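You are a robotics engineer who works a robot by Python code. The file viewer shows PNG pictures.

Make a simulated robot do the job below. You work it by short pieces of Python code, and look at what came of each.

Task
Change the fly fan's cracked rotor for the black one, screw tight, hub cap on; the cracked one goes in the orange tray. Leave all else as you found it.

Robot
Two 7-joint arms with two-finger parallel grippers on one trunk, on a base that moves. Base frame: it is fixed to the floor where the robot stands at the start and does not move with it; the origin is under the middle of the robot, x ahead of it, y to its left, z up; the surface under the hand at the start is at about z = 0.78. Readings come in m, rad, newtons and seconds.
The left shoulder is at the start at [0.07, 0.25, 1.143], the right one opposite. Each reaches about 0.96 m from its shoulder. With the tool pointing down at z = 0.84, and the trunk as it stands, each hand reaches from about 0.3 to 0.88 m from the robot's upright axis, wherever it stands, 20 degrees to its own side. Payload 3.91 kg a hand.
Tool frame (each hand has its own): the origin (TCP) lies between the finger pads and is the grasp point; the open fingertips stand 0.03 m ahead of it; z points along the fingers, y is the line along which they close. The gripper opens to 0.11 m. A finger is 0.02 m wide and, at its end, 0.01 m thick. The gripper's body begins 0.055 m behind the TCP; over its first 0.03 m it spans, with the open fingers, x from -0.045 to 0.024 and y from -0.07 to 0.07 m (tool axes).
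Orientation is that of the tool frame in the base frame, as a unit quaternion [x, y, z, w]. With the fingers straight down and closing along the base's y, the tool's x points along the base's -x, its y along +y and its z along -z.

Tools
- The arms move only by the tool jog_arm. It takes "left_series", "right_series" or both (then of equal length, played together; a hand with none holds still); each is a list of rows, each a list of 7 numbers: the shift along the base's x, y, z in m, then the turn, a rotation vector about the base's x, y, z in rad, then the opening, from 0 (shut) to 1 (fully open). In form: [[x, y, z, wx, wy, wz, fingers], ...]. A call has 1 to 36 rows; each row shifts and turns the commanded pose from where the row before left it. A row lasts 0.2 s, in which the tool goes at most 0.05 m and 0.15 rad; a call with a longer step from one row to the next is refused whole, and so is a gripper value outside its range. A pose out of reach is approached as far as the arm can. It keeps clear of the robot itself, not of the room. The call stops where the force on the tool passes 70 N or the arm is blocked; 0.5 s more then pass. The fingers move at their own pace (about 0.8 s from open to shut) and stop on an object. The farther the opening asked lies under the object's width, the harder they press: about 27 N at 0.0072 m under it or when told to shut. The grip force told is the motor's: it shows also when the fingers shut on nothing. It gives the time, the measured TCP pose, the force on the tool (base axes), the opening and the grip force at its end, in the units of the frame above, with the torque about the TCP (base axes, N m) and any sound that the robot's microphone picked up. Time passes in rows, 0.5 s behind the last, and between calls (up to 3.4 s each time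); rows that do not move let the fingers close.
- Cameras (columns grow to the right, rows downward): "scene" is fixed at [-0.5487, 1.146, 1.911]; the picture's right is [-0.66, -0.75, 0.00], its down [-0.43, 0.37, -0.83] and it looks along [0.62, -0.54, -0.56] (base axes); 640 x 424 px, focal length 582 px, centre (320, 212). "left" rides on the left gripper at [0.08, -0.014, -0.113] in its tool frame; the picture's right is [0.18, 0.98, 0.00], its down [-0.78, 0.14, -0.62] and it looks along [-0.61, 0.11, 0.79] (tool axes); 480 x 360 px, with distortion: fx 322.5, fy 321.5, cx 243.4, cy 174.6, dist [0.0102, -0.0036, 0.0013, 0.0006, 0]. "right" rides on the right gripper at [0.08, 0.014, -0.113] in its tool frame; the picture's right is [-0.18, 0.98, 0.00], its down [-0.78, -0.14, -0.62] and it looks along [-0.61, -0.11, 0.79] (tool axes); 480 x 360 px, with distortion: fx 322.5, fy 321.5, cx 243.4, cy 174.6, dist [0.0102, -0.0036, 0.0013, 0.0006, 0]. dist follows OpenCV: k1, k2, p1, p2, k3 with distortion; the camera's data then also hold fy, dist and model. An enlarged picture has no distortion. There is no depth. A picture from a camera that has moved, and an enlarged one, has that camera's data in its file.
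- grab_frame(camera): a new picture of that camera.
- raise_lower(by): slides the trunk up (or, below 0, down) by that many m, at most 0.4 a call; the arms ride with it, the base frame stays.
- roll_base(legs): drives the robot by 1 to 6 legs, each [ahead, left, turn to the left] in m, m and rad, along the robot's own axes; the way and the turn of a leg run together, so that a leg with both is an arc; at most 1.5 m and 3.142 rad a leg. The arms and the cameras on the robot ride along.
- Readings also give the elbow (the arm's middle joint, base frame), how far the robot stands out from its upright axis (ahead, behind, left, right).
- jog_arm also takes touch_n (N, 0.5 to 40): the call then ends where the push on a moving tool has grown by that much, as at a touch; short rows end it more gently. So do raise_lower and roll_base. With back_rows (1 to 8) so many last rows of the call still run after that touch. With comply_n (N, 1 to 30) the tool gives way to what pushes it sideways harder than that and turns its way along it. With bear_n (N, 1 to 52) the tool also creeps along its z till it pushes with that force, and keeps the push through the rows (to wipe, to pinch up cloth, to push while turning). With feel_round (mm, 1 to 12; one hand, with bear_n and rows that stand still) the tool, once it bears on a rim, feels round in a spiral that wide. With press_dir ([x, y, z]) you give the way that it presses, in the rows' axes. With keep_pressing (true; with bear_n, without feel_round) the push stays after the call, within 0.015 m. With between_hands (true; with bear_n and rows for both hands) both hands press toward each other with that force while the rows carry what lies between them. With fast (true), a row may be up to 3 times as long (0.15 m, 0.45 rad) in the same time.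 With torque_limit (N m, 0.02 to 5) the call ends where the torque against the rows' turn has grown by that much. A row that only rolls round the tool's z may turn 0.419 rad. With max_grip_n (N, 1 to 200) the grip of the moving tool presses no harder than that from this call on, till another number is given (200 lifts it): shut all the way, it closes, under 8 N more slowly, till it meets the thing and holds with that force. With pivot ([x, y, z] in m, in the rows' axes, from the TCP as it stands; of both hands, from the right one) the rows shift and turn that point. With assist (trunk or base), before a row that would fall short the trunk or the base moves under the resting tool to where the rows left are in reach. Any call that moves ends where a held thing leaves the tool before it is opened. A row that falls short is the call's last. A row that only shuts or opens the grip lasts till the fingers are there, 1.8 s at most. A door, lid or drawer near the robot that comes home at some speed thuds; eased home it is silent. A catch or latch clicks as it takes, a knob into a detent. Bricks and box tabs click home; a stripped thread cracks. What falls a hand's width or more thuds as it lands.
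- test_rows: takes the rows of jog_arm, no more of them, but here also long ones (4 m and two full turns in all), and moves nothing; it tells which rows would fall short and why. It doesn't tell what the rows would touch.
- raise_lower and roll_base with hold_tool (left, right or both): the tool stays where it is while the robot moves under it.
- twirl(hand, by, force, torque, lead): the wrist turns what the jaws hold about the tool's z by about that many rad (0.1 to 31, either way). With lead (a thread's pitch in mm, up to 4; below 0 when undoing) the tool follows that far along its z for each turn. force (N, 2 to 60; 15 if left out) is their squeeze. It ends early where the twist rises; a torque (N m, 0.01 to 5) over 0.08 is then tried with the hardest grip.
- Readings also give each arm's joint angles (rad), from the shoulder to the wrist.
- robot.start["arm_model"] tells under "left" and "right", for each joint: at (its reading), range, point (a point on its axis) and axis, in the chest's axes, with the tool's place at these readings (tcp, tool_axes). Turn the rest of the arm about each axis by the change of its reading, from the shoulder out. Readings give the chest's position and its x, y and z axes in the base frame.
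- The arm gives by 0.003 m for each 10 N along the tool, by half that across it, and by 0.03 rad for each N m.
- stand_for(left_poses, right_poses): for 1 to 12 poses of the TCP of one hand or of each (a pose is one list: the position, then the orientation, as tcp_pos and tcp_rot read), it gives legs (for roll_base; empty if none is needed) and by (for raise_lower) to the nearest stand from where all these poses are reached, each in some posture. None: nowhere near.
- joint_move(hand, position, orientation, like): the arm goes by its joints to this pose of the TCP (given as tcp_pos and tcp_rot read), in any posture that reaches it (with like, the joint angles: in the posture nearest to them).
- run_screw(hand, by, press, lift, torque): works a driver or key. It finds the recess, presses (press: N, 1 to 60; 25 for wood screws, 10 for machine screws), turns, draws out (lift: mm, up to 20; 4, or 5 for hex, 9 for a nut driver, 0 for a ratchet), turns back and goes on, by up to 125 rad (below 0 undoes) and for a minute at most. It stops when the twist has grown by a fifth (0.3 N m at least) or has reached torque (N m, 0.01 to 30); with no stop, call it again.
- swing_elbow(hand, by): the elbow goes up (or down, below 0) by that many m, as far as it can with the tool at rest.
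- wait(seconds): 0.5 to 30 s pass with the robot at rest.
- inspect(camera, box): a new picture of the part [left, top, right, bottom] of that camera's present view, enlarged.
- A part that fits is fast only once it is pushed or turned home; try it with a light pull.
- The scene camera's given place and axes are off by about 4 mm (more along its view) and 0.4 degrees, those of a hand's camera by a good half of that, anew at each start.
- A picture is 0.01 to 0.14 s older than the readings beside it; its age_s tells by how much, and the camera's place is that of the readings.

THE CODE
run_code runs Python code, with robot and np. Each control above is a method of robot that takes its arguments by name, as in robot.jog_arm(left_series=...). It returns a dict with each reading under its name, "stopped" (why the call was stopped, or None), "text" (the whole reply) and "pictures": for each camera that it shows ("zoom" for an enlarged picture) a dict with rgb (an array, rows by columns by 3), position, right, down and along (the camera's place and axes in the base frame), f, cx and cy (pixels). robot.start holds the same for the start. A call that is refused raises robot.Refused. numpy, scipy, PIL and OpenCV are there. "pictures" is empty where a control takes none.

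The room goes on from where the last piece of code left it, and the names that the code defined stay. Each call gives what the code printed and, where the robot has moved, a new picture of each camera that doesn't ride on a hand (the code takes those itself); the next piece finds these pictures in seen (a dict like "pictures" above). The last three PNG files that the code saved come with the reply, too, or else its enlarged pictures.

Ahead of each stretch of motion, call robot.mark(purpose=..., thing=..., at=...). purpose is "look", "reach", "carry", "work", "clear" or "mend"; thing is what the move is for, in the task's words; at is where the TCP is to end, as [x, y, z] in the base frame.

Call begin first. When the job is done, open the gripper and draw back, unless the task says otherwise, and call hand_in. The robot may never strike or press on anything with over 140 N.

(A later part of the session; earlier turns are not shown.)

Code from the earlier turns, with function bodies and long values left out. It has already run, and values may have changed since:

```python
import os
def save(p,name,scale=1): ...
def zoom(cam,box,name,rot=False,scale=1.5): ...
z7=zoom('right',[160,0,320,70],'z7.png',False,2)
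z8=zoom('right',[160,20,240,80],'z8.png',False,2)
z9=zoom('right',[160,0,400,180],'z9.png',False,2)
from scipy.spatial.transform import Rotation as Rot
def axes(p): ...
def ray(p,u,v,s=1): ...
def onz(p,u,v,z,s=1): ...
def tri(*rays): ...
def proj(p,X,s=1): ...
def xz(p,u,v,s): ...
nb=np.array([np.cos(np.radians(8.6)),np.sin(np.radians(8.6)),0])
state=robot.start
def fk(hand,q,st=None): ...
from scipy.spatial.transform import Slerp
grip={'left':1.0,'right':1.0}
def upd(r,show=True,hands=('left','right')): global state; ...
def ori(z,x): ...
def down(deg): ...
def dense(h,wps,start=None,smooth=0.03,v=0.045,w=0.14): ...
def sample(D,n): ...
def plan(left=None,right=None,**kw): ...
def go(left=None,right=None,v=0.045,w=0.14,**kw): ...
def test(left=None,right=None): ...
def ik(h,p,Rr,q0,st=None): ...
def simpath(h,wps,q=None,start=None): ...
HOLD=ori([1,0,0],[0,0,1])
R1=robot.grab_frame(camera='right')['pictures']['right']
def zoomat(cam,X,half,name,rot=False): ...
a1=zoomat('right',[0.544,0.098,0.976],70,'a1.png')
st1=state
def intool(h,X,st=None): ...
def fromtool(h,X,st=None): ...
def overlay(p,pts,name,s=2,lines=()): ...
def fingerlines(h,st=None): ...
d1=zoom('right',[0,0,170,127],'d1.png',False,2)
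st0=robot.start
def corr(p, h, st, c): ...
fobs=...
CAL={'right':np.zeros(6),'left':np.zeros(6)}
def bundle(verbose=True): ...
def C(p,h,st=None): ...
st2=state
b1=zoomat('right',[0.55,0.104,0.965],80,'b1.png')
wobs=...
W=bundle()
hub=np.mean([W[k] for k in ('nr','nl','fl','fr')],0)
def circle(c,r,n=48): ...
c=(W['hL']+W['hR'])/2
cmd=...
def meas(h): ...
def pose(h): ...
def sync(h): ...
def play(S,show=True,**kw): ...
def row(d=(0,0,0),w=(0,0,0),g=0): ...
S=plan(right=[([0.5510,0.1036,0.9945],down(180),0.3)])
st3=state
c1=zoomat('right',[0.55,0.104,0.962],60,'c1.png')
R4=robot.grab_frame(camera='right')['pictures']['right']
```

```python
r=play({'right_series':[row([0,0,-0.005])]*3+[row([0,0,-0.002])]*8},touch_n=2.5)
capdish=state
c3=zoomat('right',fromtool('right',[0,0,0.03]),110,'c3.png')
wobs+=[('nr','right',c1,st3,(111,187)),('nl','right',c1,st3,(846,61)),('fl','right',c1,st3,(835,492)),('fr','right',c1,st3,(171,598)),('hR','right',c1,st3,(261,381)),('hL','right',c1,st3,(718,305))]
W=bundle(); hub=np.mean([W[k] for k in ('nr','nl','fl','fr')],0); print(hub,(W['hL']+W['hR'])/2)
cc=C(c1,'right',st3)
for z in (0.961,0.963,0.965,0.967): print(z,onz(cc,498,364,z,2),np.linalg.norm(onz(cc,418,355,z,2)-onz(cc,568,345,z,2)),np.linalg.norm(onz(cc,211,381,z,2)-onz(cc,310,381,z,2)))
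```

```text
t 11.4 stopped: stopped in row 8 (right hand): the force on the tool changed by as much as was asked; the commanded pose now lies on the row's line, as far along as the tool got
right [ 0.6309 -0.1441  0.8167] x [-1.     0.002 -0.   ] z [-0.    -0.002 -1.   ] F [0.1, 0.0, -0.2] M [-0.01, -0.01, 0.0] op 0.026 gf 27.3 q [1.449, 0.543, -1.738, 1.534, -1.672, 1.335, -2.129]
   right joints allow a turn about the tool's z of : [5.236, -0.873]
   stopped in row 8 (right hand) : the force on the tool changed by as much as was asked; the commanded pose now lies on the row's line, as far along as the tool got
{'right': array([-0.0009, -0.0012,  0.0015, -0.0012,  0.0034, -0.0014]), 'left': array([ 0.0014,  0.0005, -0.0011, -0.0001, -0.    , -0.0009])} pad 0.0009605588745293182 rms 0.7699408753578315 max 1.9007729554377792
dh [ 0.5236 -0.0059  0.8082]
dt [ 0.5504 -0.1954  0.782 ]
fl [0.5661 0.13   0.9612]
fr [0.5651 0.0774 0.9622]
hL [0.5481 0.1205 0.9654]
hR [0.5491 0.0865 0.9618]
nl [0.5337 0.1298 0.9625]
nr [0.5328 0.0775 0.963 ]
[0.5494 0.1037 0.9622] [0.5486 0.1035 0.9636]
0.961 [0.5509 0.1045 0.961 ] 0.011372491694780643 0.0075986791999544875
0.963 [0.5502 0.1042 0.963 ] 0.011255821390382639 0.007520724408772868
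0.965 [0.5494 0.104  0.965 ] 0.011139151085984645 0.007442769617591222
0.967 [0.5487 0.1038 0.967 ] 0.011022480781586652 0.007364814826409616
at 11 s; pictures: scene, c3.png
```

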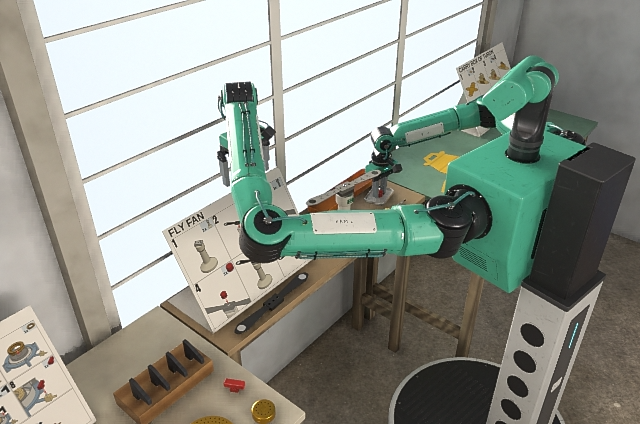

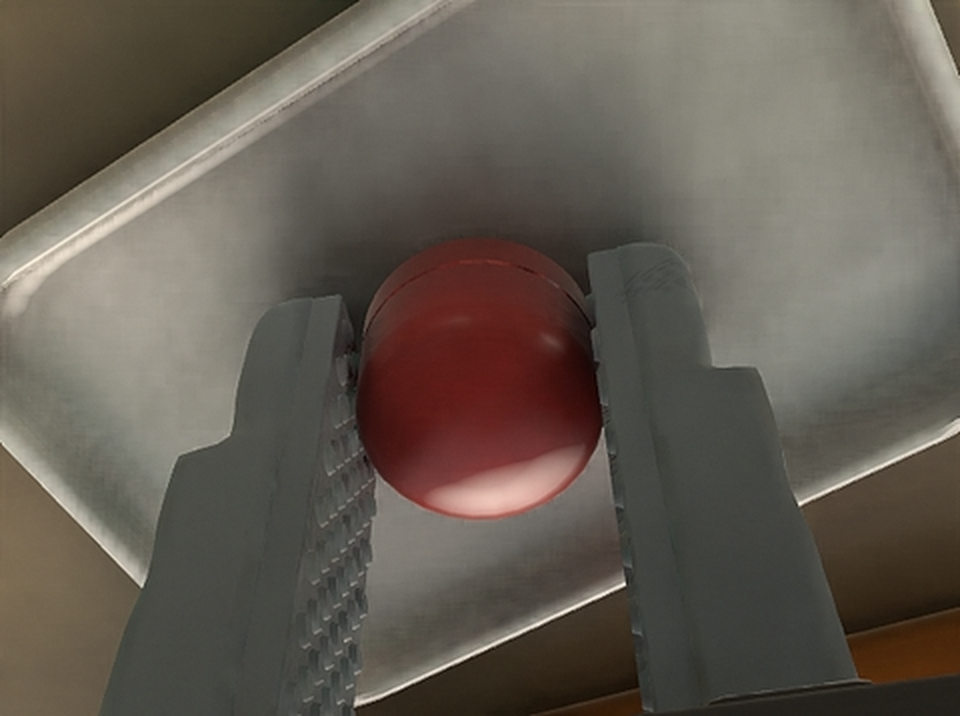

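```python
cz7=C(z7,'right',st0); cd1=C(d1,'right',st1); cz8=C(z8,'right',st0)
print('tip',tri(ray(cz8,133,362,2),ray(cd1,40,374,2)))
print('black end',tri(ray(cz8,240,329,2),ray(cd1,94,358,2)))
print('collar/dark edge',tri(ray(cz7,527,209,2),ray(cd1,524,185,2)))
print('butt edge',tri(ray(cz7,775,119,2),ray(C(R1,'right',st1),283,28,2)))
print('blade tip',onz(cd1,265,600,0.961,2),onz(cd1,400,468,0.961,2))
def P7(p,Rr): return [*map(float,p),*map(float,Rr.as_quat())]
poses=[P7([0.44,0.46,0.815],down(101)),P7([0.715,-0.06,0.82],down(98.6)),P7([0.535,0.104,0.94],HOLD),P7([0.47,0.104,0.94],HOLD),P7([0.535,-0.095,0.81],ori([-0.1,0.7,-0.7],[0,1,0])),P7([0.55,0.104,0.99],down(90))]
print(robot.stand_for(right_poses=poses,left_poses=[P7([0.55,0.104,1.14],down(180))])['text'])
print(robot.stand_for(right_poses=poses[:1])['text'])
u=np.array([-0.135,0.991,0]); 
PICK=ori(u*0.707+np.array([0,0,-0.707]),u)
q=simpath('right',[([0.63,-0.15,0.88],None,None),([0.55,-0.17,0.89],PICK,None),([0.536,-0.095,0.81],None,None),([0.55,-0.17,0.89],None,None),([0.48,-0.17,1.05],ori(u,[0,0,1]),None)])
sh=np.array([0,-0.13,0])
q=simpath('right',[(np.array([0.46,0.104,0.94])+sh,HOLD,None),(np.array([0.535,0.104,0.94])+sh,None,None),(np.array([0.46,0.104,0.96])+sh,HOLD,None),(np.array([0.55,0.104,1.02])+sh,down(90),None),(np.array([0.715,-0.06,0.82])+sh,down(98.6),None),(np.array([0.44,0.2,1.05])+sh,down(98.6),None),(np.array([0.44,0.46,0.815])+sh,down(101),None)],q=q,start=(np.array([0.48,-0.17,1.05]),ori(u,[0,0,1])))
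```

```text
tip (array([ 0.5505, -0.1954,  0.782 ]), [0.0001, 0.0001])
black end (array([ 0.5485, -0.1796,  0.7849]), [0.0002, 0.0002])
collar/dark edge (array([ 0.5306, -0.0695,  0.7926]), [0.0002, 0.0002])
butt edge (array([ 0.5213, -0.0084,  0.7948]), [0.0005, 0.0005])
blade tip [ 0.5431 -0.0463  0.961 ] [ 0.5298 -0.0205  0.961 ]
legs: [[0.075, 0.225, 0.0]]
by: 0.1
legs: [[0.075, 0.225, 0.0]]
by: 0.0
0 [ 0.63 -0.15  0.88] q [ 1.53  0.57 -1.7   1.57 -1.61  1.42 -2.13] err 0.0 elbow [ 0.42 -0.45  1.13]
1 [ 0.55 -0.17  0.89] q [ 1.3   0.95 -1.53  1.79 -1.06  0.99 -1.12] err 0.0 elbow [ 0.31 -0.56  1.08]
2 [ 0.536 -0.095  0.81 ] q [ 1.21  0.79 -1.61  1.76 -1.2   0.81 -1.05] err 0.0 elbow [ 0.35 -0.52  1.04]
3 [ 0.55 -0.17  0.89] q [ 1.3   0.95 -1.52  1.79 -1.06  0.99 -1.12] err 0.0 elbow [ 0.31 -0.56  1.08]
4 [ 0.48 -0.17  1.05] q [ 1.    1.14 -1.13  1.98 -0.25  0.92 -1.56] err 0.0 elbow [ 0.23 -0.61  1.05]
0 [ 0.46  -0.026  0.94 ] q [ 0.41  0.33 -1.24  2.27 -0.98 -1.49 -2.03] err 0.001 elbow [ 0.23 -0.36  0.79]
1 [ 0.535 -0.026  0.94 ] q [ 0.5   0.33 -1.14  2.13 -0.84 -1.38 -1.98] err 0.0 elbow [ 0.26 -0.36  0.81]
2 [ 0.46  -0.026  0.96 ] q [ 0.43  0.31 -1.22  2.3  -0.95 -1.51 -2.08] err 0.0 elbow [ 0.24 -0.36  0.79]
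3 [ 0.55  -0.026  1.02 ] q [ 1.61  0.36 -1.44  1.87  1.57 -1.72 -3.  ] err 0.807 elbow [ 0.45 -0.37  1.16]
4 [ 0.715 -0.19   0.82 ] q [ 1.89  0.33 -2.57  1.71  1.15 -0.58 -3.  ] err 1.613 elbow [ 0.44 -0.37  1.25]
5 [0.44 0.07 1.05] q [ 1.47  0.09 -1.21  1.89  1.57 -1.95 -3.  ] err 1.497 elbow [ 0.47 -0.27  1.11]
6 [0.44  0.33  0.815] q [ 1.48 -0.4  -1.86  1.32  1.43 -1.24 -3.  ] err 0.725 elbow [ 0.43 -0.08  1.1 ]
at 11 s; pictures: scene
```

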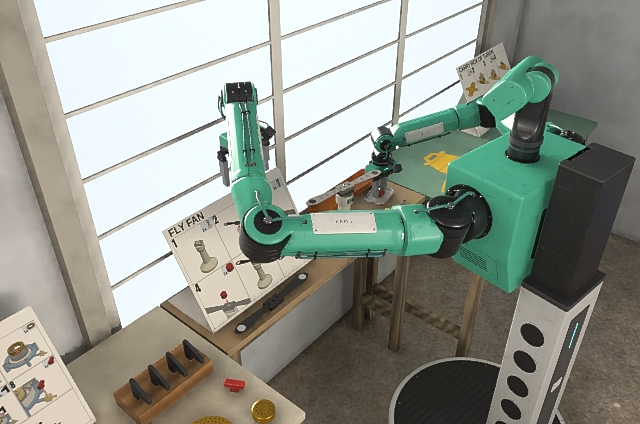

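```python
def rel(P,b): # world point as seen from base pose b, expressed for the present base
    return Rot.from_rotvec([0,0,-b[2]]).apply(np.array(P)-np.array([b[0],b[1],0]))
def relR(Rr,b): return Rot.from_rotvec([0,0,-b[2]])*Rr
def hz(deg,pitch=0):
    a=np.radians(deg); t=np.radians(pitch); return ori([np.cos(a)*np.cos(t),np.sin(a)*np.cos(t),-np.sin(t)],[0,0,1])
for b in [(0,0.10,0),(0,0.15,0),(0,0.2,0),(0,0.12,0.15),(0,0.16,0.15),(0,0,0.35)]:
    print(b)
    w=[([0.63,-0.15,1.03],None,None),(rel([0.55,0.104,1.03],b),relR(down(90),b),None),(rel([0.44,0.46,1.0],b),relR(down(101),b),None),(rel([0.44,0.46,0.812],b),None,None)]
    test(right=w); simpath('right',w)
```

```text
(0, 0.1, 0)
right hand would fall short: row 3, 4 (row 3: joint 2 at its end (1 is at the shoulder); short by 0.067 m and 0.035 rad; no clear posture reaches the last pose from here; it does with the base 0.071 m ahead and 0.071 to the left; it does with the tool turned by [0.506, 0.105, 0.0] rad about the base axes; with assist the robot looks for a place from which the rows are in reach)
0 [ 0.63 -0.15  1.03] q [ 1.73  0.57 -1.6   1.57 -1.44  1.63 -2.14] err 0.0 elbow [ 0.41 -0.45  1.2 ]
1 [0.55  0.004 1.03 ] q [ 1.8   0.31 -1.66  1.66 -1.36  1.54 -0.23] err 0.0 elbow [ 0.45 -0.35  1.23]
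2 [0.44 0.36 1.  ] q [ 1.7  -0.4  -1.57  1.2  -1.45  1.47 -0.17] err 0.549 elbow [ 0.43 -0.08  1.19]
3 [0.44  0.36  0.812] q [ 1.2  -0.4  -1.57  1.14 -1.94  1.46 -0.22] err 0.559 elbow [ 0.41 -0.08  1.01]
(0, 0.15, 0)
right hand would fall short: row 3, 4 (row 3: joint 2 at its end (1 is at the shoulder); short by 0.01 m and 0.0 rad; no clear posture reaches the last pose from here; it does with the base 0.071 m ahead and 0.071 to the left; it does with the tool turned by [0.14, 0.209, 0.0] rad about the base axes; with assist the robot looks for a place from which the rows are in reach)
0 [ 0.63 -0.15  1.03] q [ 1.73  0.57 -1.6   1.57 -1.44  1.63 -2.14] err 0.0 elbow [ 0.41 -0.45  1.2 ]
1 [ 0.55  -0.046  1.03 ] q [ 1.8   0.43 -1.66  1.74 -1.36  1.55 -0.27] err 0.0 elbow [ 0.43 -0.4   1.23]
2 [0.44 0.31 1.  ] q [ 1.7  -0.4  -1.57  1.19 -1.44  1.54 -0.17] err 0.127 elbow [ 0.43 -0.08  1.19]
3 [0.44  0.31  0.812] q [ 1.21 -0.4  -1.57  1.13 -1.93  1.53 -0.23] err 0.138 elbow [ 0.41 -0.08  1.01]
(0, 0.2, 0)
every row is in reach
0 [ 0.63 -0.15  1.03] q [ 1.73  0.57 -1.6   1.57 -1.44  1.63 -2.14] err 0.0 elbow [ 0.41 -0.45  1.2 ]
1 [ 0.55  -0.096  1.03 ] q [ 1.8   0.55 -1.66  1.8  -1.37  1.56 -0.32] err 0.0 elbow [ 0.41 -0.44  1.22]
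2 [0.44 0.26 1.  ] q [ 1.76 -0.31 -1.63  1.33 -1.37  1.51 -0.14] err 0.0 elbow [ 0.44 -0.11  1.21]
3 [0.44  0.26  0.812] q [ 1.46 -0.34 -1.85  1.26 -1.6   1.31 -0.14] err 0.0 elbow [ 0.44 -0.1   1.1 ]
(0, 0.12, 0.15)
every row is in reach
0 [ 0.63 -0.15  1.03] q [ 1.73  0.57 -1.6   1.57 -1.44  1.63 -2.14] err 0.0 elbow [ 0.41 -0.45  1.2 ]
1 [ 0.5414 -0.098   1.03  ] q [ 1.81  0.56 -1.67  1.83 -1.37  1.55 -0.16] err 0.0 elbow [ 0.41 -0.44  1.22]
2 [0.4859 0.2704 1.    ] q [ 1.74 -0.34 -1.64  1.15 -1.37  1.52 -0.13] err 0.0 elbow [ 0.43 -0.1   1.2 ]
3 [0.4859 0.2704 0.812 ] q [ 1.44 -0.38 -1.83  1.08 -1.58  1.33 -0.14] err 0.0 elbow [ 0.43 -0.09  1.09]
(0, 0.16, 0.15)
every row is in reach
0 [ 0.63 -0.15  1.03] q [ 1.73  0.57 -1.6   1.57 -1.44  1.63 -2.14] err 0.0 elbow [ 0.41 -0.45  1.2 ]
1 [ 0.5355 -0.1376  1.03  ] q [ 1.81  0.66 -1.67  1.89 -1.37  1.56 -0.2 ] err 0.0 elbow [ 0.39 -0.48  1.22]
2 [0.4799 0.2309 1.    ] q [ 1.75 -0.23 -1.64  1.32 -1.37  1.51 -0.07] err 0.0 elbow [ 0.45 -0.14  1.21]
3 [0.4799 0.2309 0.812 ] q [ 1.47 -0.27 -1.85  1.26 -1.58  1.3  -0.07] err 0.0 elbow [ 0.45 -0.13  1.1 ]
(0, 0, 0.35)
right hand would fall short: row 3, 4 (row 3: joint 2 at its end (1 is at the shoulder); short by 0.009 m and 0.0 rad; no clear posture reaches the last pose from here; it does with the base 0.1 m ahead and 0.0 to the left; it does with the tool turned by [0.262, -0.035, 0.0] rad about the base axes; with assist the robot looks for a place from which the rows are in reach)
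0 [ 0.63 -0.15  1.03] q [ 1.73  0.57 -1.6   1.57 -1.44  1.63 -2.14] err 0.0 elbow [ 0.41 -0.45  1.2 ]
1 [ 0.5523 -0.0909  1.03  ] q [ 1.82  0.53 -1.68  1.79 -1.36  1.54  0.02] err 0.0 elbow [ 0.42 -0.44  1.23]
2 [0.5711 0.2812 1.    ] q [ 1.67 -0.4  -1.58  0.84 -1.48  1.58 -0.17] err 0.114 elbow [ 0.43 -0.08  1.18]
3 [0.5711 0.2812 0.812 ] q [ 1.3  -0.4  -1.57  0.8  -1.83  1.44 -0.2 ] err 0.17 elbow [ 0.42 -0.08  1.04]
at 11 s; pictures: scene
```

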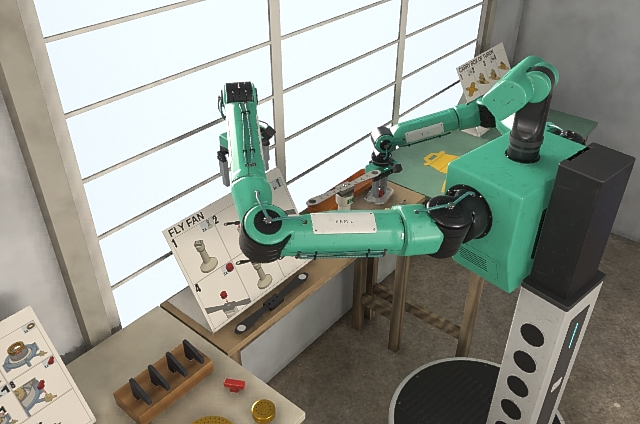

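```python
def handpts(h,op):
    s=1 if h=='right' else -1
    P=[([0.090,s*0.016,-0.127],0.028)]
    for x in (-0.045,-0.01,0.024):
        for y in np.linspace(-0.07,0.07,7):
            for z in (-0.055,-0.08,-0.105): P.append(([x,y,z],0.003))
    for z in (-0.13,-0.16,-0.19): P.append(([0,0,z],0.05))
    for sg in (1,-1):
        for z in (0.022,0.01): P.append(([0,sg*(op/2+0.005),z],0.01))
        for z in (-0.005,-0.02,-0.04): P.append(([0,sg*(op/2+0.009),z],0.013))
    return np.array([p for p,_ in P]),np.array([r for _,r in P])
OBS={'blade':np.array([[0.5494+dx+0.017*dy,0.1037+dy,0.961] for dy in np.linspace(-0.15,0.15,61) for dx in (-0.018,0,0.018)]),
     'fan':np.array([[0.5494+0.026*np.cos(a),0.1037+0.026*np.sin(a),z] for a in np.linspace(0,6.28,16) for z in np.linspace(0.8,0.96,17)])}
sb=np.array([0.463,0.637,0.78]); se=np.array([0.15,-0.989,0])*0.405; su=nb*0.145+np.array([0,0,0.28])
OBS['sign']=np.array([sb+a*se+b*su for a in np.linspace(0,1,41) for b in np.linspace(0,1,32)])
def clearance(S,extra=None):
    out={}; tr={}
    for h in ('left','right'):
        rows=S.get(h+'_series') or [row(g=grip[h])]*len(next(iter(S.values())))
        p,Rr=cmd[h]; tr[h]=[]
        for i,rw in enumerate(rows):
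            p=p+np.array(rw[:3]); Rr=Rot.from_rotvec(rw[3:6])*Rr
            P,rad=handpts(h,max(rw[6]*0.11,0.03))
            if extra and h in extra: P=np.vstack([P,extra[h][0]]); rad=np.concatenate([rad,extra[h][1]])
            X=Rr.apply(P)+p; tr[h].append((X,rad))
            for k,O in OBS.items():
                d=(np.linalg.norm(X[:,None]-O[None],axis=2).min(1)-rad).min()
                if d<out.get((h,k),(9,))[0]: out[(h,k)]=(round(float(d),3),i)
    out['hands']=min((round(float((np.linalg.norm(a[0][:,None]-b[0][None],axis=2)-a[1][:,None]-b[1][None]).min()),3),i) for i,(a,b) in enumerate(zip(tr['left'],tr['right'])))
    return out
u=np.array([-0.154,0.988,0]); u/=np.linalg.norm(u); al=np.radians(38)
PICK=ori(u*np.sin(al)+np.array([0,0,-np.cos(al)]),u); zt=PICK.as_matrix()[:,2]
G=np.array([0.5318,-0.077,0.793]); Ppick=G-0.0235*zt; print(Ppick)
S=plan(right=[([0.631,-0.146,0.865],None,0.4),([0.59,-0.165,0.875],Slerp([0,1],Rot.concatenate([down(180),PICK]))(0.55),0.42),(Ppick-0.06*zt,PICK,0.42)])
for rw in S['right_series']: rw[6]=0.42
print(clearance(S))
```

```text
[ 0.534  -0.0913  0.8115]
{('left', 'blade'): (0.212, 13), ('left', 'fan'): (0.304, 13), ('left', 'sign'): (0.096, 13), ('right', 'blade'): (0.051, 0), ('right', 'fan'): (0.158, 0), ('right', 'sign'): (0.318, 0), 'hands': (0.484, 1)}
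at 11 s; pictures: none, as the robot has not moved
```

```python
robot.mark(purpose='clear',thing='hub cap',at=[0.631,-0.144,0.8167])
r=play({'right_series':[row(g=0.42)]},show=False)
st5=state
c5=zoomat('right',fromtool('right',[0,0,0.03]),110,'tmp.png'); os.remove('tmp.png')
robot.mark(purpose='reach',thing='screwdriver',at=list(map(float,Ppick)))
r=play(S); st6=state
R6=robot.grab_frame(camera='right')['pictures']['right']; save(R6,'r6.png',2)
c6=zoomat('scene',[0.55,-0.07,0.88],80,'c6.png')
```

```text
t 15.3 stopped: None
right [ 0.5389 -0.1284  0.8575] x [-0.122  0.78   0.614] z [-0.087  0.608 -0.789] F [0.4, 0.2, -0.1] M [0.05, 0.0, 0.02] op 0.0461 gf 0.0 q [1.3, 0.862, -1.564, 1.841, -1.285, 0.96, -0.927]
   right joints allow a turn about the tool's z of : [4.538, -2.094]
at 15 s; pictures: scene, r6.png, c6.png
```

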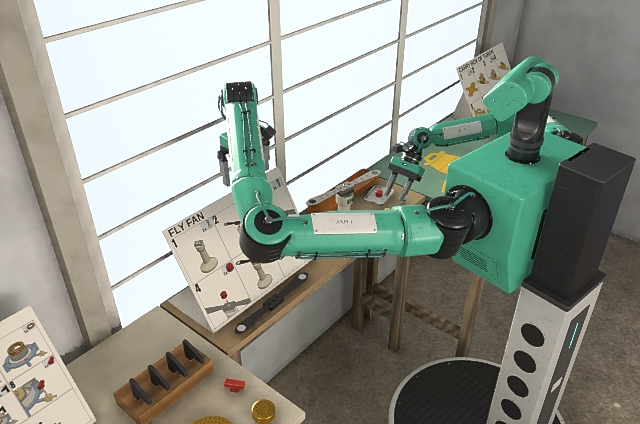

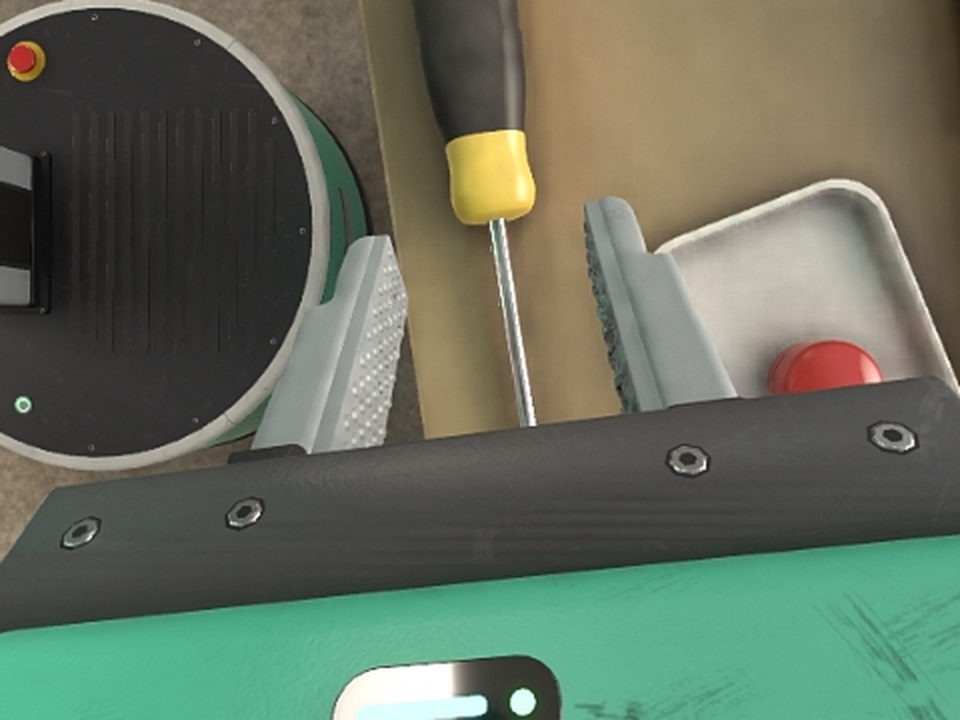

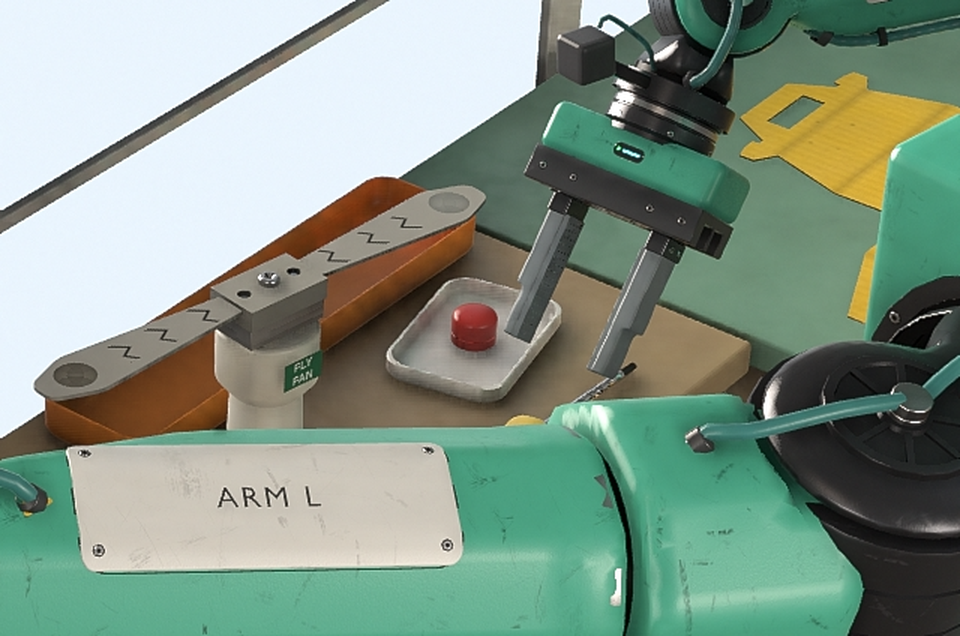

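```python
e6=zoom('right',[100,0,390,218],'e6.png',False,2)
cR6=C(R6,'right',st6)
def plane(p,a,b,s=2):
    o,d1=ray(p,*a,s); _,d2=ray(p,*b,s); n=np.cross(d1,d2); n/=np.linalg.norm(n); return n,n@o
pl=[plane(cR6,(497,221),(528,426)),plane(cz8,(240,329),(856,110)),plane(cd1,(94,358),(408,230))]
N=np.array([p[0] for p in pl]); dd=np.array([p[1] for p in pl])
for y in (-0.195,-0.15,-0.095,-0.077,0.0):
    s_=np.linalg.lstsq(N[:,[0,2]],dd-N[:,1]*y,rcond=None); print(y,s_[0],N[:,[0,2]]@s_[0]-dd+N[:,1]*y)
for n,a,b in [('waist',(446,146),(524,131)),('collar',(451,200),(535,187)),('belly',(414,25),(521,20))]:
    A=onz(cR6,*a,0.793,2);B=onz(cR6,*b,0.793,2); print(n,(A+B)/2,np.linalg.norm(A-B))
print('neck',onz(cR6,497,221,0.792,2))
```

```text
-0.195 [0.5508 0.7843] [-0.0002  0.0002 -0.0004]
-0.15 [0.5436 0.7873] [-0.0001  0.0001 -0.0002]
-0.095 [0.5348 0.7909] [ 0.     -0.0001  0.0001]
-0.077 [0.5319 0.7921] [ 0.0001 -0.0001  0.0002]
0.0 [0.5196 0.7972] [ 0.0002 -0.0003  0.0005]
waist [ 0.5305 -0.0671  0.793 ] 0.024779562417300425
collar [ 0.5332 -0.0843  0.793 ] 0.02652998331398235
belly [ 0.5245 -0.0307  0.793 ] 0.03369802058531931
neck [ 0.5345 -0.0927  0.792 ]
at 15 s; pictures: e6.png
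```

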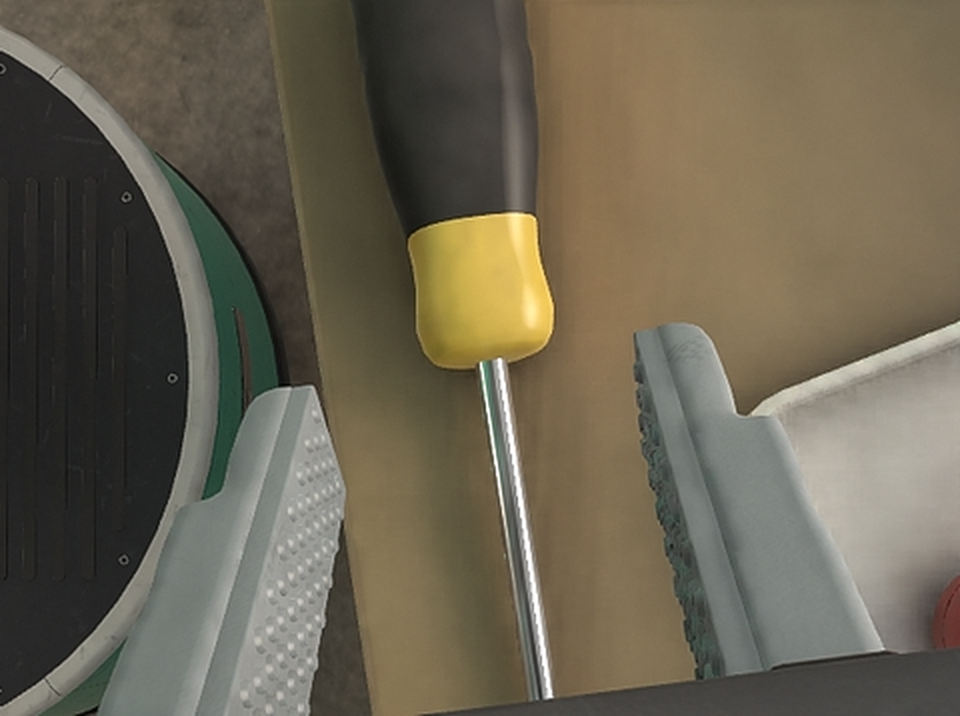

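```python
G=np.array([0.5320,-0.078,0.7925]); Ppick=G-0.0235*zt
off=meas('right')[0]-cmd['right'][0]; print(off)
S=plan(right=[(Ppick-off*0.7,PICK,0.38)],v=0.02); print(clearance(S))
r=play(S); st7=state
print(intool('right',G), [fromtool('right',[-0.01,s*0.02,0.03])[2] for s in (1,-1)])
e7=zoom('right',[100,0,390,218],'e7.png',False,2)
```

```text
[-0.0008 -0.0006 -0.0013]
{('left', 'blade'): (0.212, 3), ('left', 'fan'): (0.304, 3), ('left', 'sign'): (0.096, 3), ('right', 'blade'): (0.023, 3), ('right', 'fan'): (0.143, 3), ('right', 'sign'): (0.303, 3), 'hands': (0.476, 3)}
t 16.6 stopped: None
right [ 0.5355 -0.0915  0.8121] x [-0.121  0.78   0.614] z [-0.089  0.607 -0.789] F [0.2, -0.1, -0.6] M [0.0, 0.01, -0.01] op 0.0433 gf 0.1 q [1.243, 0.768, -1.613, 1.792, -1.358, 0.876, -0.897]
   right joints allow a turn about the tool's z of : [4.712, -2.094]
[-0.0011 -0.0015  0.024 ] [np.float64(0.7823617421084514), np.float64(0.7822006823448031)]
at 17 s; pictures: scene, e7.png
```

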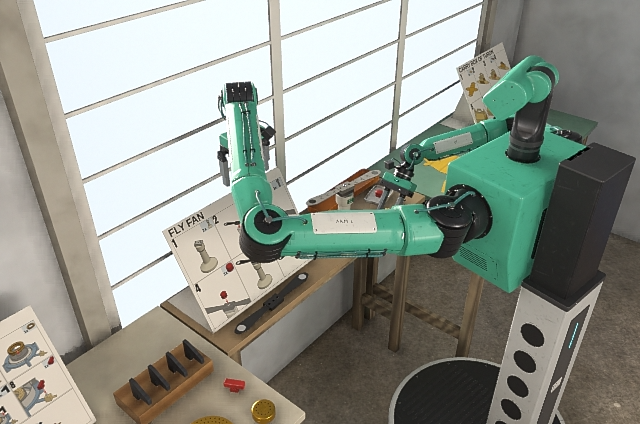

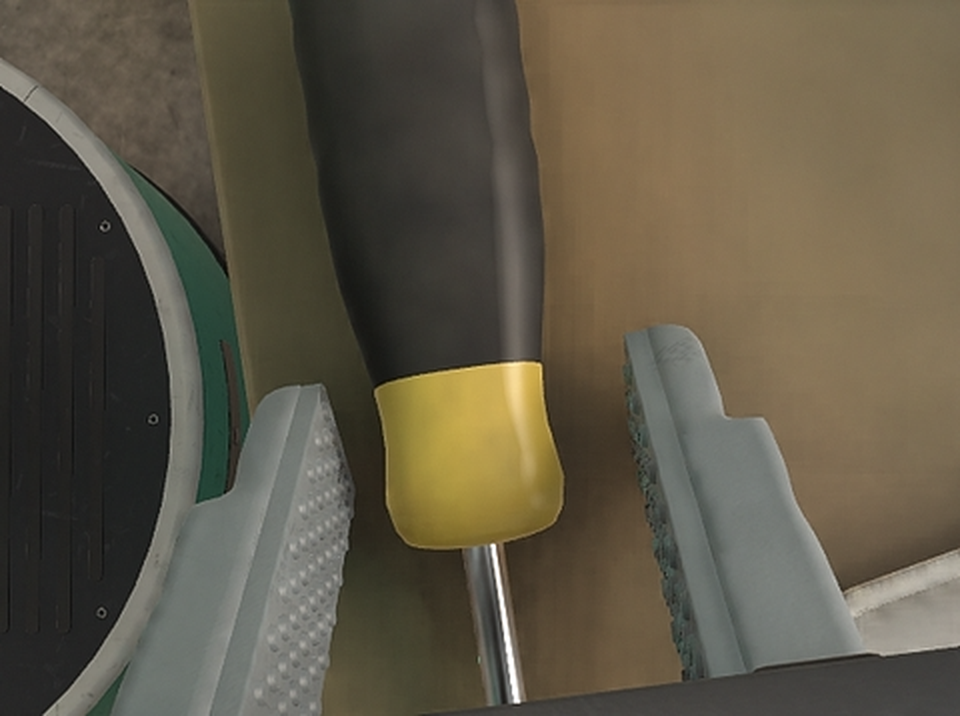

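```python
d=PICK.apply([0.0003,-0.0012,0.001])
r=play({'right_series':[row(d,g=0.33),row(g=0)]}); drvgrip=state; drvcmd=cmd['right']
e8=zoom('right',[100,0,390,218],'e8.png',False,2)
ax0=np.array([0.5196-0.5508,0.195,0.7972-0.7843]); ax0/=np.linalg.norm(ax0)
axR=Rot.from_quat(state['right_tcp_rot']).inv().apply(ax0); print(axR,intool('right',G))
HR=hz(90,1); GH=np.array([0.54,-0.16,1.03]); PH=GH-HR.apply([0,0,0.0235]); axH=HR.apply([axR[0],0,axR[2]]); print(axH)
HL=ori(-axH,[-1,0,0])
wr=[(cmd['right'][0]+[0.002,-0.015,0.03],None,0),([0.542,-0.175,0.90],Slerp([0,1],Rot.concatenate([PICK,HR]))(0.35),0),(PH,HR,0)]
wl=[([0.545,0.1,1.19],Slerp([0,1],Rot.concatenate([down(180),HL]))(0.75),0.6),(GH+axH*0.145,HL,0.5)]
test(wl,wr); simpath('left',wl+[(GH+axH*0.058,None,None),([0.54,-0.125,1.17],down(180),None)]); simpath('right',wr)
ts=np.linspace(-0.12,0.075,14); drvR=(np.array([0,0,0.0235])+ts[:,None]*axR,np.where(ts>-0.015,0.017,0.004))
S=plan(wl,wr); print(clearance(S,{'right':drvR}),len(S['left_series']))
```

```text
t 17.3 stopped: None
right [ 0.5347 -0.0921  0.8105] x [-0.121  0.781  0.613] z [-0.087  0.606 -0.79 ] F [0.4, -1.1, 1.9] M [0.0, -0.03, 0.01] op 0.0264 gf 27.1 q [1.243, 0.768, -1.613, 1.796, -1.363, 0.874, -0.892]
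   right joints allow a turn about the tool's z of : [4.712, -2.094]
[ 0.8287 -0.0089  0.5597] [ 0.0003 -0.0007  0.023 ]
[0.     0.574  0.8188]
Traceback (most recent call last):
  File "code23", line 11, in <module>
    test(wl,wr); simpath('left',wl+[(GH+axH*0.058,None,None),([0.54,-0.125,1.17],down(180),None)]); simpath('right',wr)
    ~~~~^^^^^^^
  File "code8", line 58, in test
    r=robot.test_rows(**S); print(r['text']); return r
Refused: give rows for one hand, or as many for the one as for the other
at 17 s; pictures: scene, e8.png
```

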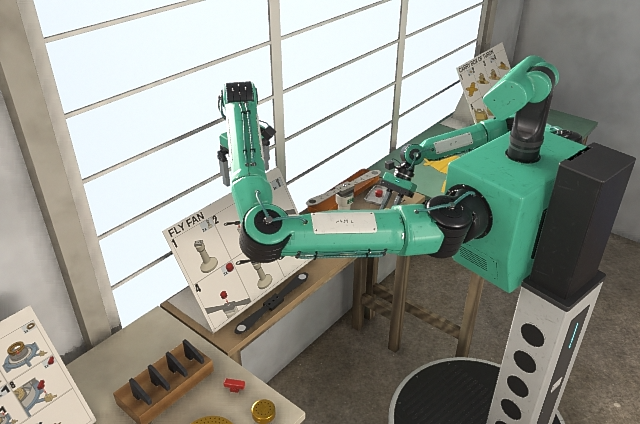

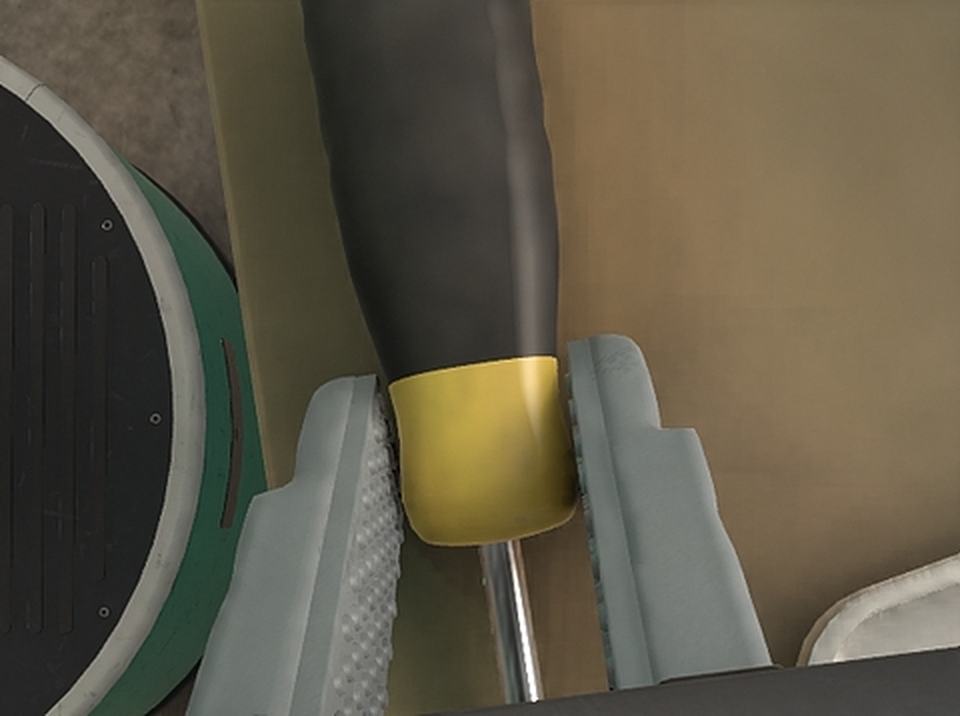

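```python
test(left=wl+[(GH+axH*0.058,None,None),([0.54,-0.125,1.17],down(180),None)]);test(right=wr); simpath('left',wl+[(GH+axH*0.058,None,None),([0.54,-0.125,1.17],down(180),None)]); simpath('right',wr)
ts=np.linspace(-0.12,0.075,14); drvR=(np.array([0,0,0.0235])+ts[:,None]*axR,np.where(ts>-0.015,0.017,0.004))
S=plan(wl,wr); print(clearance(S,{'right':drvR}),len(S['left_series']))
```

```text
every row is in reach
every row is in reach
0 [0.545 0.1   1.19 ] q [ 1.81  0.68 -1.32  1.74  2.03 -1.51  1.16] err 0.0 elbow [0.38 0.49 1.23]
1 [ 0.54   -0.0768  1.1487] q [ 1.74  0.37 -1.36  1.68  1.9  -1.22  1.34] err 0.0 elbow [0.44 0.38 1.21]
2 [ 0.54   -0.1267  1.0775] q [ 1.66  0.28 -1.45  1.66  1.78 -1.11  1.38] err 0.0 elbow [0.46 0.34 1.18]
3 [ 0.54  -0.125  1.17 ] q [ 1.97 -0.01 -1.53  1.29  1.95 -1.71  1.34] err 0.0 elbow [0.44 0.23 1.3 ]
0 [ 0.5355 -0.1062  0.8413] q [ 1.28  0.8  -1.59  1.81 -1.31  0.93 -0.91] err 0.0 elbow [ 0.35 -0.52  1.06]
1 [ 0.542 -0.175  0.9  ] q [ 1.15  1.   -1.38  1.79 -0.92  0.94 -1.25] err 0.0 elbow [ 0.28 -0.58  1.05]
2 [ 0.54   -0.1835  1.0304] q [ 0.94  1.07 -1.05  1.84 -0.34  0.89 -1.52] err 0.0 elbow [ 0.24 -0.59  1.03]
{('left', 'blade'): (0.142, 12), ('left', 'fan'): (0.169, 9), ('left', 'sign'): (0.099, 0), ('right', 'blade'): (0.028, 6), ('right', 'fan'): (0.074, 0), ('right', 'sign'): (0.23, 0), 'hands': (0.031, 12)} 13
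at 17 s; pictures: scene
```

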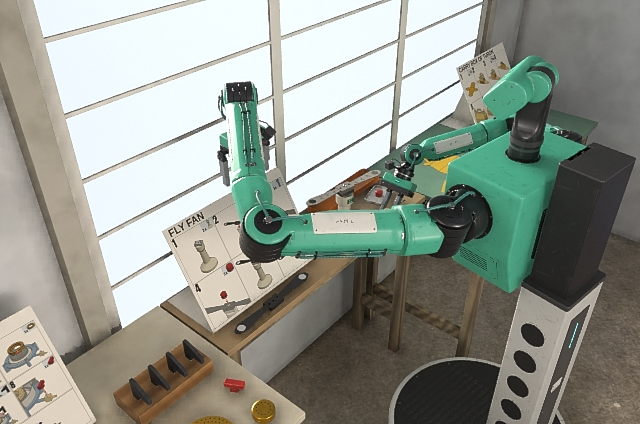

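```python
robot.mark(purpose='carry',thing='screwdriver',at=list(map(float,PH)))
S=plan(wl,wr,v=0.038,w=0.12)
r=play(S); st9=state
R9=robot.grab_frame(camera='right')['pictures']['right']; L9=robot.grab_frame(camera='left')['pictures']['left']
e9=zoom('right',[100,0,390,218],'e9.png',False,2)
g9=zoom('left',[100,0,390,218],'g9.png',False,2)
c9=zoomat('scene',GH+[0,0,0.03],80,'c9.png')
```

```text
t 21.5 stopped: None
left [ 0.5382 -0.0791  1.1483] x [-1.    -0.003 -0.001] z [ 0.003 -0.574 -0.819] F [-0.1, 0.6, -0.4] M [0.0, 0.0, 0.03] op 0.0562 gf 0.0 q [1.777, 0.38, -1.403, 1.707, 1.922, -1.182, 1.354]
right [ 0.5387 -0.1813  1.0298] x [0.001 0.023 1.   ] z [ 0.003  1.    -0.023] F [1.1, -0.7, -0.2] M [-0.01, -0.01, 0.02] op 0.0264 gf 26.9 q [0.951, 1.086, -1.068, 1.866, -0.332, 0.862, -1.522]
   left joints allow a turn about the tool's z of : [4.363, -2.269]
   right joints allow a turn about the tool's z of : [5.236, -2.094]
at 22 s; pictures: scene, e9.png, g9.png, c9.png
```

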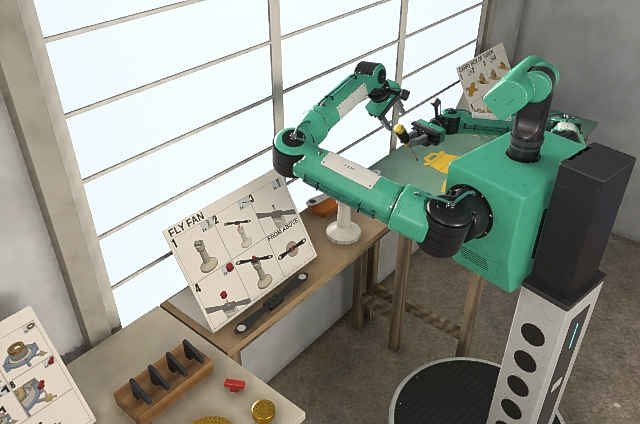

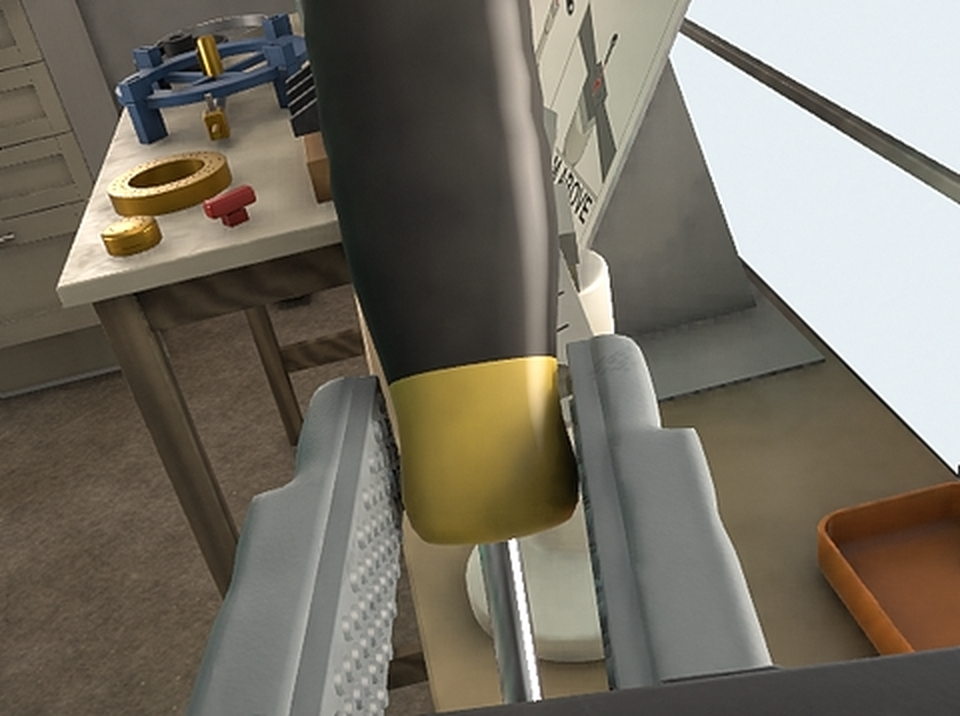

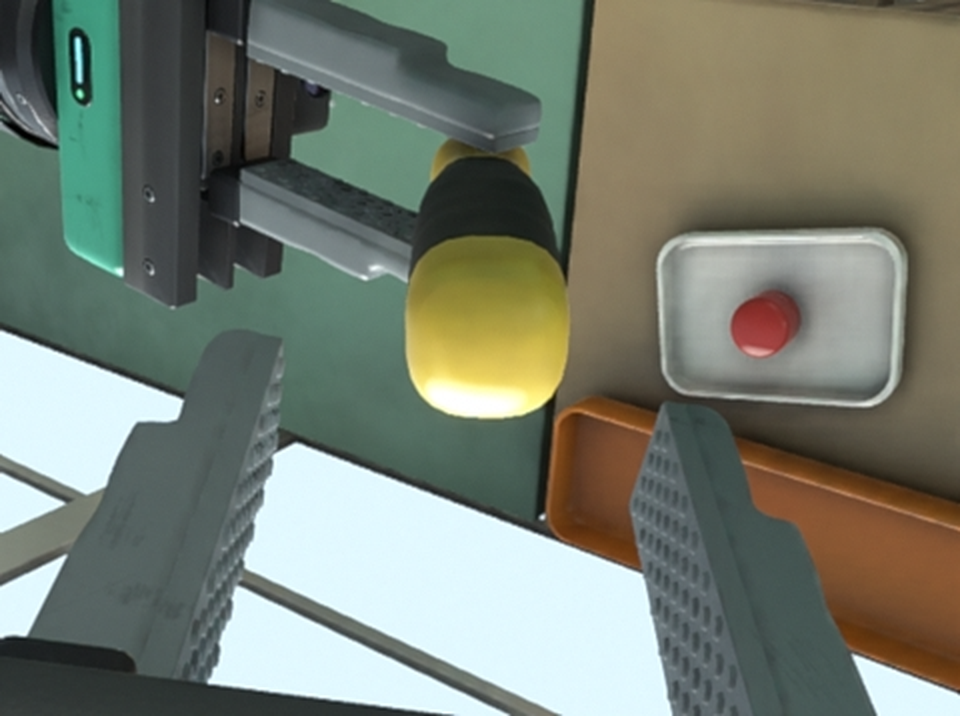

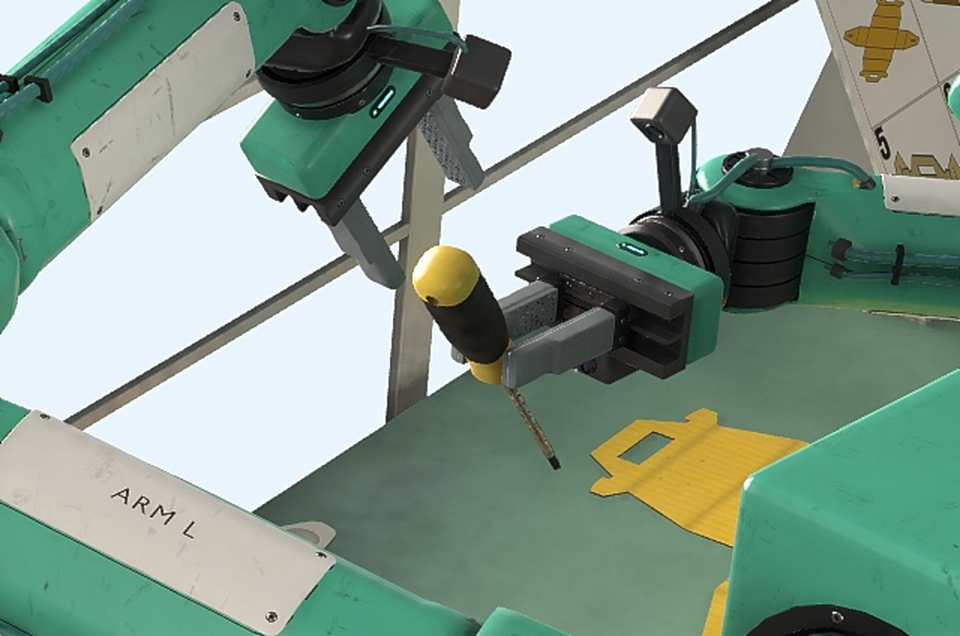

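```python
ce9=C(e9,'right',st9)
# axis lies in the tool plane through G containing y and the tilt direction
G_R=np.array([0.0003,0,0.023]); a_R=np.array([axR[0],0,axR[2]]); a_R/=np.linalg.norm(a_R); n_R=np.cross(a_R,[0,1,0])
def hit(p,uv,h,st,P0,n):
    o,d=ray(p,*uv,2); o2=intool(h,o,st); d2=intool(h,o+d,st)-o2
    return o2+d2*((P0-o2)@n)/(d2@n)
pts=[]
for a,b in [((497,700),(541,698)),((480,548),(521,541)),((402,505),(577,485)),((389,386),(557,358)),((332,195),(556,160)),((304,40),(530,10))]:
    A=hit(ce9,a,'right',st9,G_R,n_R);B=hit(ce9,b,'right',st9,G_R,n_R); M=(A+B)/2; pts.append([(M-G_R)@a_R,M[1]]); print(pts[-1],np.linalg.norm(A-B))
pts=np.array(pts); k=np.polyfit(pts[:,0],pts[:,1],1); print(k)
G_R[1]=k[1]; a_R[1]=k[0]
Gw=fromtool('right',G_R); aw=meas('right')[1].apply(a_R); print(Gw,aw,'in left',intool('left',Gw),meas('left')[1].inv().apply(aw))
def ring(c,a,r):
    Rr=ori(a,[1,0,0]); return [c+Rr.apply([r*np.sign(np.cos(t))*abs(np.cos(t))**.7,r*np.sign(np.sin(t))*abs(np.sin(t))**.7,0]) for t in np.linspace(0,2*np.pi,49)]
fobs['left']+=[(g9,st9,0.01,-1,(281,337)),(g9,st9,0.01,1,(663,402)),(g9,st9,-0.01,1,(630,508))]
W=bundle(False); print(CAL)
overlay(C(g9,'left',st9),[Gw+aw*0.087],'o1.png',2,[ring(Gw+aw*0.071,aw,0.016),ring(Gw-aw*0.006,aw,0.0132)]+fingerlines('right')+fingerlines('left'))
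overlay(c9,[Gw+aw*0.087],'o2.png',2,[[Gw+aw*0.087,Gw-aw*0.119]]+fingerlines('right')+fingerlines('left'))
s9=zoom('scene',[225,205,325,300],'s9.png')
```

```text
[np.float64(-0.038186264040770676), np.float64(0.0005126571967138038)] 0.0065331487353751895
[np.float64(-0.01514080349292359), np.float64(0.0011347110398730927)] 0.006121971590238714
[np.float64(-0.007729302045971765), np.float64(0.0004898442857770016)] 0.025876059819801824
[np.float64(0.010269518818872609), np.float64(0.0007296189232292357)] 0.02483883713126411
[np.float64(0.038318864640459756), np.float64(0.0006013807446303664)] 0.03273630727353336
[np.float64(0.06002260933359153), np.float64(-3.913174488335072e-05)] 0.032728765948766704
[-0.006   0.0006]
[ 0.5394 -0.1583  1.0296] [-0.0035  0.5786  0.8156] in left [-0.0008  0.0033  0.1427] [ 0.001   0.0057 -1.    ]
{'right': array([-0.0007, -0.0012,  0.0013, -0.0012,  0.0034, -0.0014]), 'left': array([ 0.0015, -0.0003, -0.001 , -0.0015, -0.    , -0.0027])}
at 22 s; pictures: o1.png, o2.png, s9.png
```

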